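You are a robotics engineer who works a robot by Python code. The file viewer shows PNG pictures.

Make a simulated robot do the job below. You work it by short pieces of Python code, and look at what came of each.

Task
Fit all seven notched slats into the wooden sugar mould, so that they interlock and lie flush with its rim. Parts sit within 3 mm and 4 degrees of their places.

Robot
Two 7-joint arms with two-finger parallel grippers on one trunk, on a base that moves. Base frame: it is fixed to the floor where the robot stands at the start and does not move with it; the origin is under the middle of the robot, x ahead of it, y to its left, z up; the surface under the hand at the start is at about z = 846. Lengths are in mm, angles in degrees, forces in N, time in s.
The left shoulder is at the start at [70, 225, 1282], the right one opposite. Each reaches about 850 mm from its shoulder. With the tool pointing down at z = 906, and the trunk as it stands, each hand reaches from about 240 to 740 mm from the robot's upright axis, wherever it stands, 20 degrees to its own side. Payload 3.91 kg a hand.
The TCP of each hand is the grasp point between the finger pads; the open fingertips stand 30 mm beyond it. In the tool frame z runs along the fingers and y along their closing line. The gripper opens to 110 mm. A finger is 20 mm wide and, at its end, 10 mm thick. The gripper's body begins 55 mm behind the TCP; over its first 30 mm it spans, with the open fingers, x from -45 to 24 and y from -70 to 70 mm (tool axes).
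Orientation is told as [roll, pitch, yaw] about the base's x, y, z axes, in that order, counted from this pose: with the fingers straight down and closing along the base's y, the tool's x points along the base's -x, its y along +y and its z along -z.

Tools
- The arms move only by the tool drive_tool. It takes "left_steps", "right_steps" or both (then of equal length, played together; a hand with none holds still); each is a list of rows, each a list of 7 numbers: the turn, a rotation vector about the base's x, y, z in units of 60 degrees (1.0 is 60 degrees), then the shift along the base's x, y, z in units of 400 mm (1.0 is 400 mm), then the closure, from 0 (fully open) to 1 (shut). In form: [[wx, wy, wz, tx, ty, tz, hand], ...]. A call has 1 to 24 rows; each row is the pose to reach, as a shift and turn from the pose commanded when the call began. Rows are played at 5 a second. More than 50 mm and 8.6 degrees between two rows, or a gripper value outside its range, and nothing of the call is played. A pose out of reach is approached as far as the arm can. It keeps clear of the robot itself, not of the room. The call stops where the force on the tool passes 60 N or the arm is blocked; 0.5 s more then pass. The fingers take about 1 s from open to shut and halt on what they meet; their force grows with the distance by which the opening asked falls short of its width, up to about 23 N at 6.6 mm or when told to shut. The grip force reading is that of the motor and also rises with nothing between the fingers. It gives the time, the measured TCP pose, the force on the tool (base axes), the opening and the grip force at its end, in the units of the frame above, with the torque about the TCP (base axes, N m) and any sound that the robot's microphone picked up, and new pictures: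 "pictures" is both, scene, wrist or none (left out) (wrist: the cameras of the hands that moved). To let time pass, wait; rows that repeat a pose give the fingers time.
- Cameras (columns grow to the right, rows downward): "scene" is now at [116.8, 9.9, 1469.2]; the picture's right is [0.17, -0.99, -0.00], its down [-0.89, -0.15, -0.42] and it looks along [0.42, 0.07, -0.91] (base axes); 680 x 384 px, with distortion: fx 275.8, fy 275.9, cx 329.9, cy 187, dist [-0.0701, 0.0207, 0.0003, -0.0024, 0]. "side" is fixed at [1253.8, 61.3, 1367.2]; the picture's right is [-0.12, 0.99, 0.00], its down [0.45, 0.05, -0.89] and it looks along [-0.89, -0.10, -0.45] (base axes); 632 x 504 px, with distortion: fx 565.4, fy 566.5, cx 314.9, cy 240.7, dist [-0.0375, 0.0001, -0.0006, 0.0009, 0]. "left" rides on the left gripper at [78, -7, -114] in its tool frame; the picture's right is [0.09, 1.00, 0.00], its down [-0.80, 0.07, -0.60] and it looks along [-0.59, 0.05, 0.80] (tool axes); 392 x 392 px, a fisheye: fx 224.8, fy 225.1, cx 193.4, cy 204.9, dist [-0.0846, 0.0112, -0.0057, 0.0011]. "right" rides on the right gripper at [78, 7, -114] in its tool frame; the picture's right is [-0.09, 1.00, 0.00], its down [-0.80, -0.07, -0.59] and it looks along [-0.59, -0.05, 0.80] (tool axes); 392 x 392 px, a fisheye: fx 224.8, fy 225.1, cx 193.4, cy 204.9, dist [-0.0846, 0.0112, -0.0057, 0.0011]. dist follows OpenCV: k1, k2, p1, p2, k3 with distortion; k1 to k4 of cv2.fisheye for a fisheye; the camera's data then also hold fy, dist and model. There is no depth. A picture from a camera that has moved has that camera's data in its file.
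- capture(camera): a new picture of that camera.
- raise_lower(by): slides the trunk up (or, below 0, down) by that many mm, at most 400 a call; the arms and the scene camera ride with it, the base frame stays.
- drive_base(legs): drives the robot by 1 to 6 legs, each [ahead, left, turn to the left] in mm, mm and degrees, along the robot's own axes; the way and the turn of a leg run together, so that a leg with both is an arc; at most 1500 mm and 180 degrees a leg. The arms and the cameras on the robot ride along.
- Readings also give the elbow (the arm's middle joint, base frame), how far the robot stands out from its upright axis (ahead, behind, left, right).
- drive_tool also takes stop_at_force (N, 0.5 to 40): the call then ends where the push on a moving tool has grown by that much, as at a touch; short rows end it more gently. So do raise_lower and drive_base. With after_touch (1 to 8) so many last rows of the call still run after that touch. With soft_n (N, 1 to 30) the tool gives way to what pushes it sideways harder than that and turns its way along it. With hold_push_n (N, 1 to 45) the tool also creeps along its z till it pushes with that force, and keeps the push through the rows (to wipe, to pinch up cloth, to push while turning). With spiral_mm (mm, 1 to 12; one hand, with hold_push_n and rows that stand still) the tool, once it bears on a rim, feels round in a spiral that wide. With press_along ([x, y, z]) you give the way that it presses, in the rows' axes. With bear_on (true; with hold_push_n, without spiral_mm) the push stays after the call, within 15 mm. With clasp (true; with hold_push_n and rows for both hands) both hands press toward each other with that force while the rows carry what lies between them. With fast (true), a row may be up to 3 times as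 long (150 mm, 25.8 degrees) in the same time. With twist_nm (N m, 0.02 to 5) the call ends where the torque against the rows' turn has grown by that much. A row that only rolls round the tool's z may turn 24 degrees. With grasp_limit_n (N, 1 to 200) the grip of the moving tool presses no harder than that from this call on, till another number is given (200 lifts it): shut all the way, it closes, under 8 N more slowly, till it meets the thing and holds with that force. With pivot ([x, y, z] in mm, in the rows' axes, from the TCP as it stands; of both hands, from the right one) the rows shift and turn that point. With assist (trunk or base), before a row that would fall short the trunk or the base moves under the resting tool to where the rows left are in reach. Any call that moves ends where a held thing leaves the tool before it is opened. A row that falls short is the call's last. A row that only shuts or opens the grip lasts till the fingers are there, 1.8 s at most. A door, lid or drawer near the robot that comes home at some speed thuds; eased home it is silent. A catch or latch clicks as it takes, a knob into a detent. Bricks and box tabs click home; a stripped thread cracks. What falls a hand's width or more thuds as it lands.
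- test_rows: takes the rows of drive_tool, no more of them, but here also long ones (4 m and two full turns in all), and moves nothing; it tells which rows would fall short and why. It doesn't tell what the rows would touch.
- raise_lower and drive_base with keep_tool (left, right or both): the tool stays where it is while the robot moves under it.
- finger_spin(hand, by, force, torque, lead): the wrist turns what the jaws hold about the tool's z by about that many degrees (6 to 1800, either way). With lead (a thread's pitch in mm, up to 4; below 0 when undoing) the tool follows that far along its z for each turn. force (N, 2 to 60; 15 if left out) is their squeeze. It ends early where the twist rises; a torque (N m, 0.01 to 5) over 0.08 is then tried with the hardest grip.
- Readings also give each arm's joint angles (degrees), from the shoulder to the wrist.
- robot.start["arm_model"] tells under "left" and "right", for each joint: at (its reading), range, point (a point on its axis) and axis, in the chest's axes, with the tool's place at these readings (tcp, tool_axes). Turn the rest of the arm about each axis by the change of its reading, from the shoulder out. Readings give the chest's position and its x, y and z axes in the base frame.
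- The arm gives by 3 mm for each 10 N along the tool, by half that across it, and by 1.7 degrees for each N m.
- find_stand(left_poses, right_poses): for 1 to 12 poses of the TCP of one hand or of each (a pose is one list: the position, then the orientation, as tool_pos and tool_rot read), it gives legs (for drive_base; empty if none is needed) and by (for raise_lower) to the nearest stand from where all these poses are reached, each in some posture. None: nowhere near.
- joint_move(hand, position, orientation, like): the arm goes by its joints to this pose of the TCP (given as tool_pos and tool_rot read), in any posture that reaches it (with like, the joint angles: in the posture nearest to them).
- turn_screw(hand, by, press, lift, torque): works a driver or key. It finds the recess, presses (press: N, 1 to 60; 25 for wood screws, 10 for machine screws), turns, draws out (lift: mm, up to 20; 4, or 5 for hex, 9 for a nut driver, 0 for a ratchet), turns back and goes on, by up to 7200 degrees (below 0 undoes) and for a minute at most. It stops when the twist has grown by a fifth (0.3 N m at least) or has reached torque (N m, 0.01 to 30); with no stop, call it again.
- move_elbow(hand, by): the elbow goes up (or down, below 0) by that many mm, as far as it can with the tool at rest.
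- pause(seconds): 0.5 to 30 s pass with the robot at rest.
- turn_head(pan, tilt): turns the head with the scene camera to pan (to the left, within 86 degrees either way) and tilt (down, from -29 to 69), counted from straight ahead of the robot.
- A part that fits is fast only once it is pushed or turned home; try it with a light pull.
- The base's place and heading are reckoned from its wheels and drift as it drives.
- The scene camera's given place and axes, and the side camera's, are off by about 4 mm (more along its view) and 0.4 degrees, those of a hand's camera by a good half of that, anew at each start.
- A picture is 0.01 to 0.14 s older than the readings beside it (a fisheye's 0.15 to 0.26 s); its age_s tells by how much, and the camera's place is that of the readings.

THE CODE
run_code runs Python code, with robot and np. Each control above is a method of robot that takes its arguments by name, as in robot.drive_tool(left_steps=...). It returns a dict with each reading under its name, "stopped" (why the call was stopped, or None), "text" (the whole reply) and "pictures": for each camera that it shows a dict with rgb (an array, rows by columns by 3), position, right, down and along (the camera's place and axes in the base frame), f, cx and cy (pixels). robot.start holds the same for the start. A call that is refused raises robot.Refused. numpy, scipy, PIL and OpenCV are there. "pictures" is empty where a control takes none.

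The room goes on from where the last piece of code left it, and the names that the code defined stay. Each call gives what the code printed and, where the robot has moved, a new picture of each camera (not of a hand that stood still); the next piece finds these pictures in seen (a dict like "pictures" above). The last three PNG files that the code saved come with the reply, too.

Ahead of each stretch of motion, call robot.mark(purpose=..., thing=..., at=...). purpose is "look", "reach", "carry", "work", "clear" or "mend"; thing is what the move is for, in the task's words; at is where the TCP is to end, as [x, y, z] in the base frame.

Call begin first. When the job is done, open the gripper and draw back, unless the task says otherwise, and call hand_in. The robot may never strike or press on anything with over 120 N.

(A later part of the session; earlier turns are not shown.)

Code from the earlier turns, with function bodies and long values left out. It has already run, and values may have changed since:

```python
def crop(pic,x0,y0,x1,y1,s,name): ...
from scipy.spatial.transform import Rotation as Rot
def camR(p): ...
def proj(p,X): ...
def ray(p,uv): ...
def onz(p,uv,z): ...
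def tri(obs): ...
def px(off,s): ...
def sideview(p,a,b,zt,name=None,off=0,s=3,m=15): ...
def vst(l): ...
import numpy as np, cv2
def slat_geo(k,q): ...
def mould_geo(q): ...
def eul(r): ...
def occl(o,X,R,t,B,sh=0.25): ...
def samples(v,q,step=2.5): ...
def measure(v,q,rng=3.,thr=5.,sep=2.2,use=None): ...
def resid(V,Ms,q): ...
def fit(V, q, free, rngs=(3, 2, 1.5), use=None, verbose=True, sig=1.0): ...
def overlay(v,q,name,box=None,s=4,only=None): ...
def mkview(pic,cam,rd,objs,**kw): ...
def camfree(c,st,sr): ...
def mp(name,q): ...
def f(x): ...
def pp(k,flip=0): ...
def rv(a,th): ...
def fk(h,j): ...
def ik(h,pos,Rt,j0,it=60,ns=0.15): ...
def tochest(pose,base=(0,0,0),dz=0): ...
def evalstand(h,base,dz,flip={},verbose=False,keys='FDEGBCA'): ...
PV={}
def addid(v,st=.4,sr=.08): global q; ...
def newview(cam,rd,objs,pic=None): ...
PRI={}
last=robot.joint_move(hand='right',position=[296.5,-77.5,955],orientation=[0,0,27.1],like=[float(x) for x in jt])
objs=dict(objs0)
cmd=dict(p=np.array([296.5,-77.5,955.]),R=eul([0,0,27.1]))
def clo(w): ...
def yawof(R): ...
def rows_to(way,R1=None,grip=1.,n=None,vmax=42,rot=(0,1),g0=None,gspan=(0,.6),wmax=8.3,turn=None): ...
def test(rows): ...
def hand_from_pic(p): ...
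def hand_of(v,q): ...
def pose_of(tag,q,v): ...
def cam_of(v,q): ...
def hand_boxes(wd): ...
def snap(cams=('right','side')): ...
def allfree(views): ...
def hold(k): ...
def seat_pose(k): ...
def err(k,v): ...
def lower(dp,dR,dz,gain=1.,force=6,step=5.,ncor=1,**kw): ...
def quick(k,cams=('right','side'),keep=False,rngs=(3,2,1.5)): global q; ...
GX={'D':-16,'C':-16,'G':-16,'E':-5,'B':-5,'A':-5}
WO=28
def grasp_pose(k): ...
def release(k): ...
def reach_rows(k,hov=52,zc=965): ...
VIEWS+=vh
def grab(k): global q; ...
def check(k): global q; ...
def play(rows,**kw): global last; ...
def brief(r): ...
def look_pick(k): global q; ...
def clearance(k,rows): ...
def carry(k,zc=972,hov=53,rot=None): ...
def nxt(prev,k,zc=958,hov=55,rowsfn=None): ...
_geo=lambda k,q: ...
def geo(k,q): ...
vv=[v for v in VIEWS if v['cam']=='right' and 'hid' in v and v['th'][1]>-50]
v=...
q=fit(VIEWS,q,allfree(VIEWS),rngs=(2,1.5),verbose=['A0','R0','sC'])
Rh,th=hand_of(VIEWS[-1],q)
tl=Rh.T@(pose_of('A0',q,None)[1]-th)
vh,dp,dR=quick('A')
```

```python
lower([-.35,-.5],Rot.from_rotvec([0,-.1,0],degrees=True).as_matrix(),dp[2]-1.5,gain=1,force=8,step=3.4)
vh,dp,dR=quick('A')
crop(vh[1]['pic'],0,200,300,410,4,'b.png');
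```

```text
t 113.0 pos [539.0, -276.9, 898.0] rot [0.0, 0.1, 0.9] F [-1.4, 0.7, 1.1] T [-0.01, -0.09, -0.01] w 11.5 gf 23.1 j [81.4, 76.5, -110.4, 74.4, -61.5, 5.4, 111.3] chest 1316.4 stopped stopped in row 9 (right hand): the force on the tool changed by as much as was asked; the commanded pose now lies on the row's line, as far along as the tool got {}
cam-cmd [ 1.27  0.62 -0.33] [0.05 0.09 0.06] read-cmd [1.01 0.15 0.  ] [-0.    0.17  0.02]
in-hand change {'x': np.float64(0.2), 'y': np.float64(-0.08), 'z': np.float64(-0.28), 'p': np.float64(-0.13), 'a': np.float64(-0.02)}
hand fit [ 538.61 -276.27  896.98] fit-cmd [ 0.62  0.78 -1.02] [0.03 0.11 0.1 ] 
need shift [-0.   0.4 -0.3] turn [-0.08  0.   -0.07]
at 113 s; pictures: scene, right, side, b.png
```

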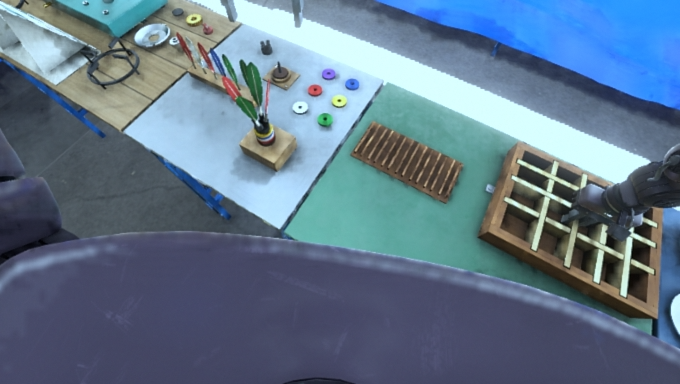

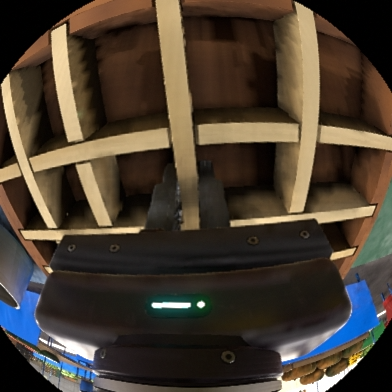

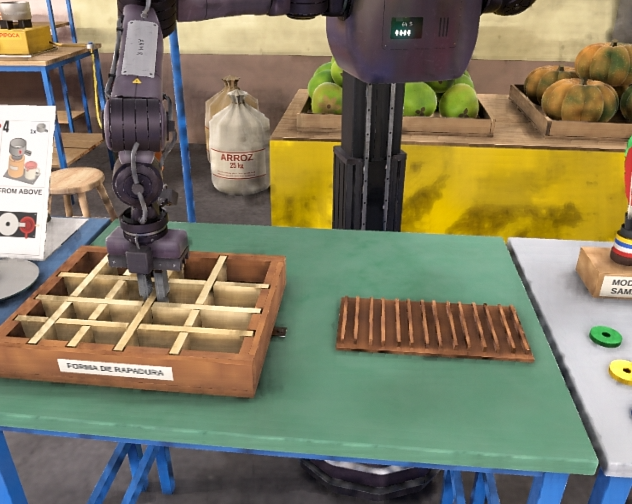

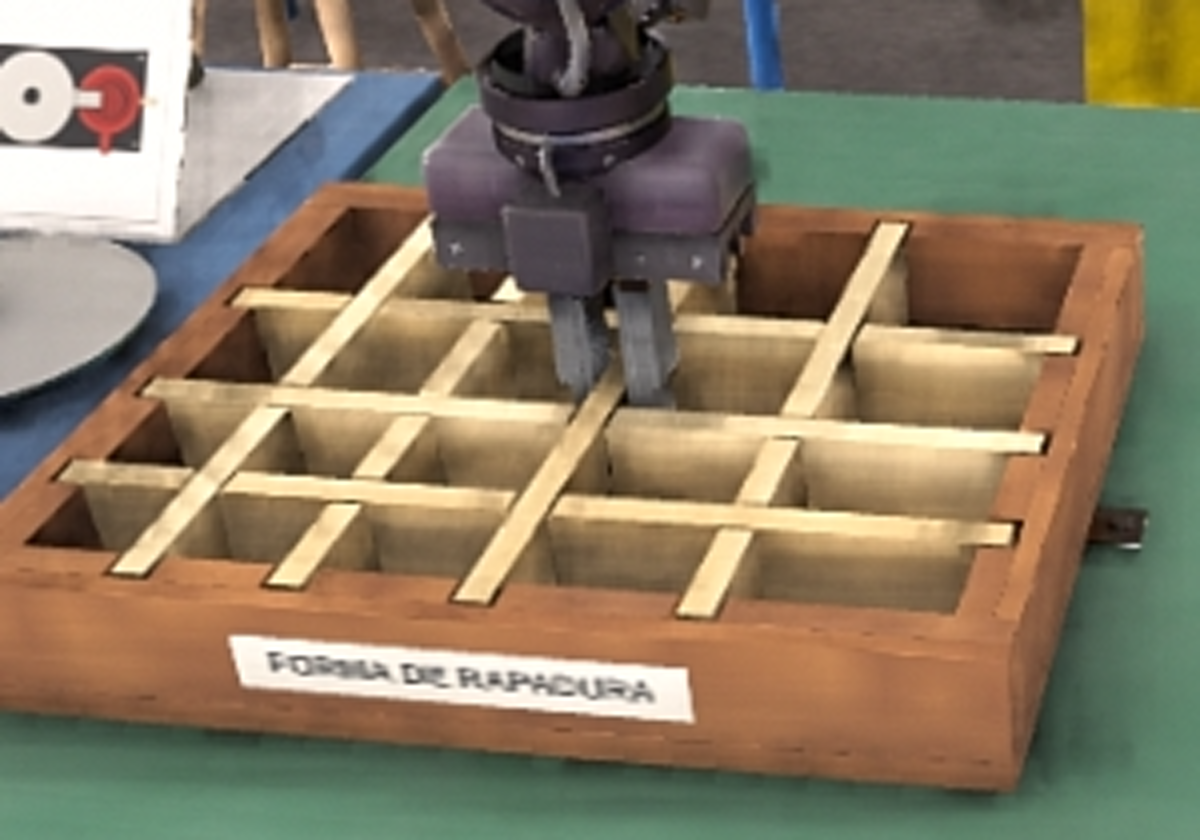

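```python
p0=cmd['p'].copy();end=p0+[-35,15,135]
rows=rows_to([p0+[0,0,60],p0+[0,0,100],end],None,0.,n=7)
rows[:,6]=np.where(rows[:,5]*400<55,clo(WO),0.);rows[np.argmax(rows[:,6]==0),6]=.45
assert test(rows)
release('A')
robot.mark(purpose='clear',thing='wooden sugar mould',at=end.tolist());play(rows)
vh=snap(('right','side','scene'))
fr={**camfree(vh[0]['hid'],1.5,.2),**PV[vh[2]['id']]}
q=fit(vh,q,fr,rngs=(4,3,2),verbose=False)
qq=fit(vh,q,{**fr,**{'s'+k+'.'+a:(0,5) for k in 'FDEGBCA' for a in 'xyza'}},rngs=(3,2,1.5),verbose=['s'])
crop(vh[0]['pic'],0,0,392,250,3,'a.png');crop(vh[1]['pic'],0,200,300,410,4,'b.png');
```

```text
7 rows: every row is in reach
t 114.0 pos [538.6, -276.9, 895.9] rot [0.0, 0.2, 0.9] F [-0.1, -0.5, -0.3] T [-0.01, 0.0, -0.02] w 27.7 gf 0.1 j [81.3, 76.4, -110.4, 74.4, -61.5, 5.4, 111.4] chest 1316.5 stopped None {'left_mean force': [0.21, -0.2, 0.1], 'right_mean force': [-0.78, 0.13, 0.51]}
t 116.4 pos [505.1, -260.9, 1031.0] rot [0.1, 0.0, 0.8] F [0.1, 0.6, 0.1] T [-0.01, 0.02, 0.01] w 109.7 gf 0.1 j [132.6, 88.5, -137.7, 92.9, -84.5, 0.7, 115.6] chest 1319.8 stopped None {}
cam-cmd [ 2.97  2.14 -0.71] [ 0.26 -0.01  0.07] read-cmd [ 2.11  1.15 -2.  ] [ 0.1   0.07 -0.08]
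n 3693 med res 0.16
sF.x=-0.25(1.26)  sF.y=-0.76(0.44)  sF.z=-0.42(0.66)  sF.a=-0.07(0.10)  sD.x=0.12(0.15)  sD.y=-0.28(0.74)  sD.z=-0.04(0.18)  sD.a=0.02(0.08)  sE.x=-0.68(0.70)  sE.y=-0.23(0.19)  sE.z=-0.10(0.44)  sE.a=-0.03(0.09)  sG.x=0.22(0.21)  sG.y=-0.41(0.71)  sG.z=0.00(0.18)  sG.a=0.00(0.10)  sB.x=-0.09(1.18)  sB.y=-0.34(0.58)  sB.z=0.02(0.71)  sB.a=-0.00(0.11)  sC.x=0.13(0.18)  sC.y=0.09(0.61)  sC.z=0.02(0.16)  sC.a=-0.02(0.09)  sA.x=0.41(0.76)  sA.y=-0.74(0.31)  sA.z=-0.36(0.56)  sA.a=-0.05(0.09)
at 116 s; pictures: scene, right, side, a.png, b.png
```

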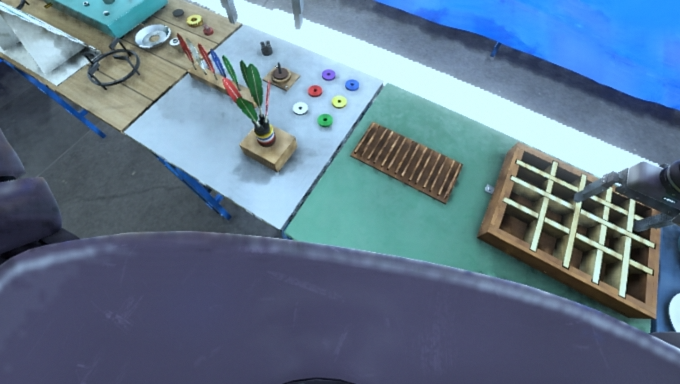

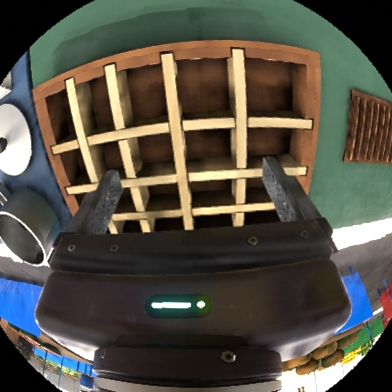

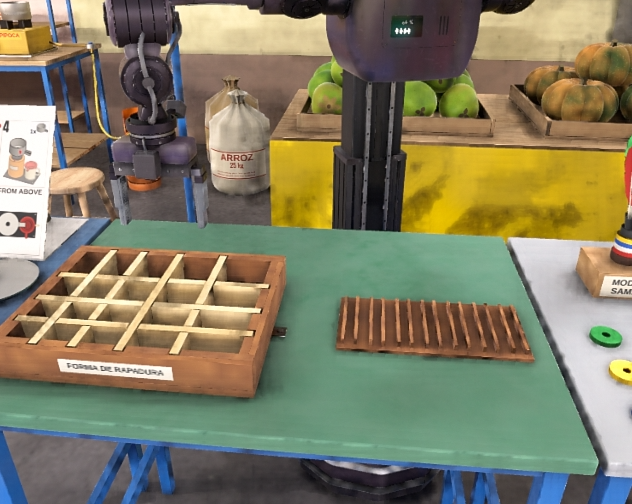

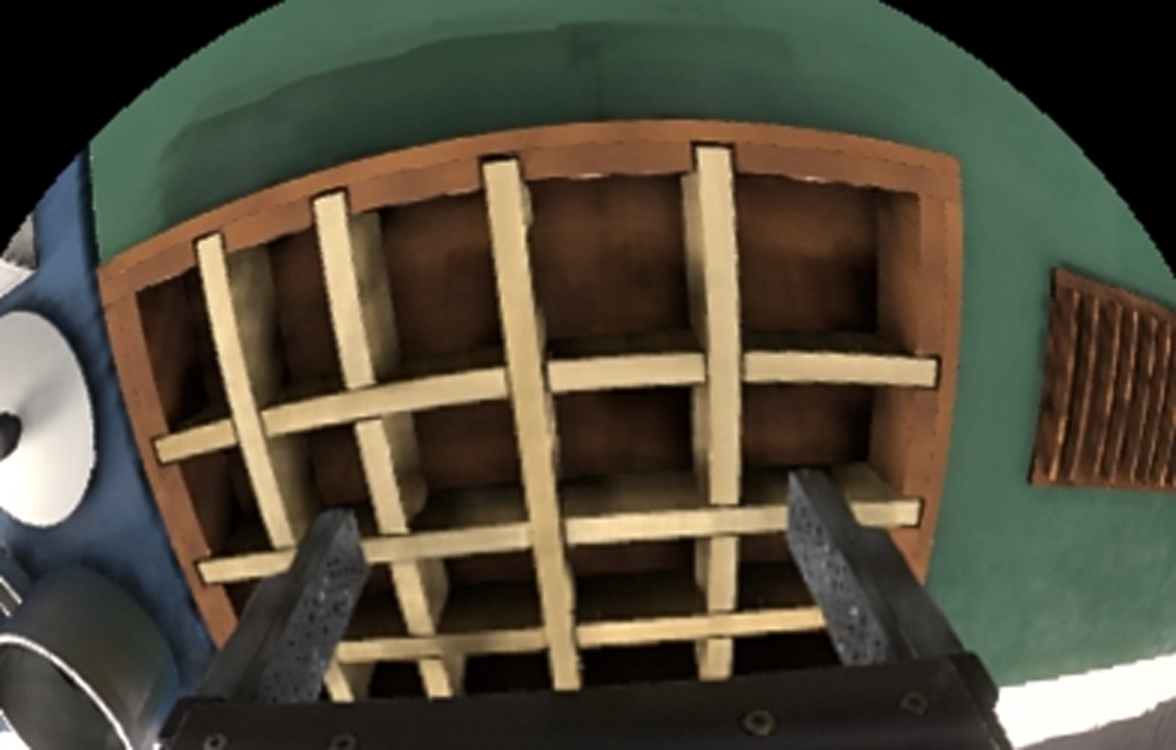

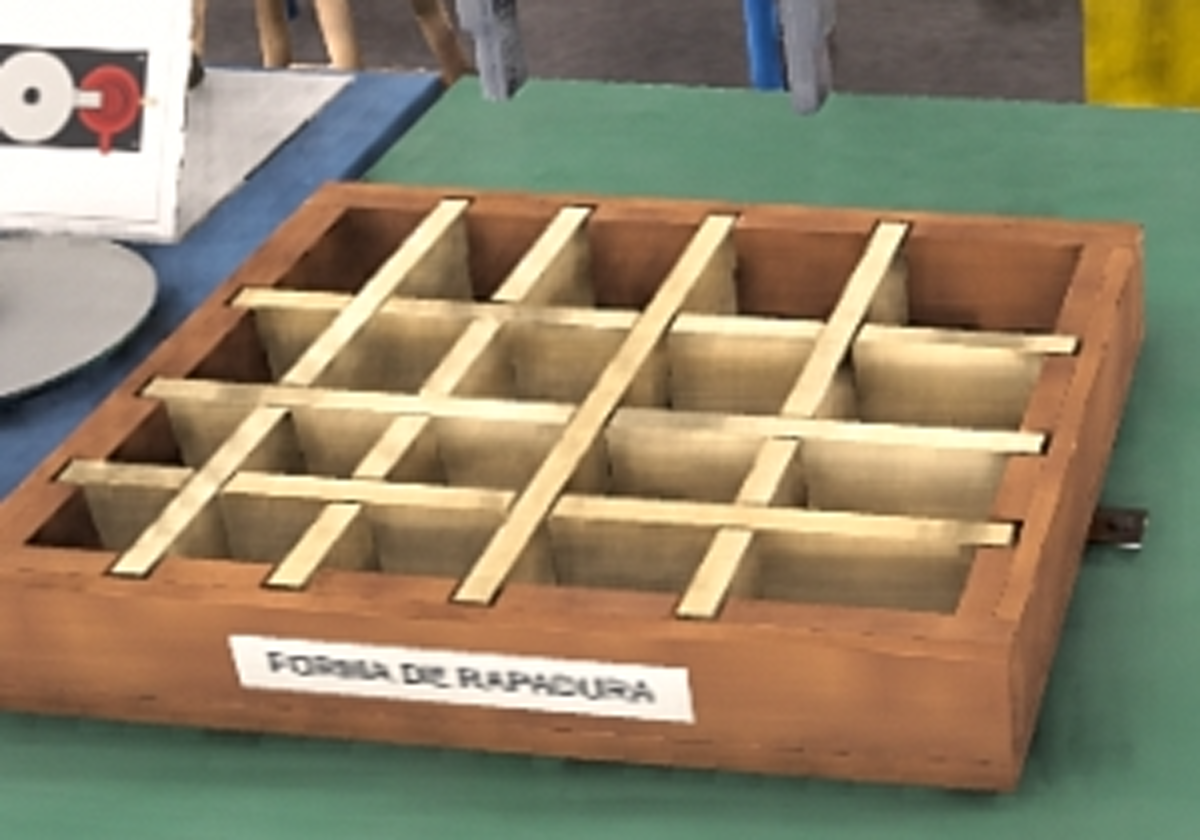

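Request:
hand_in()

```text
Handed in.
```

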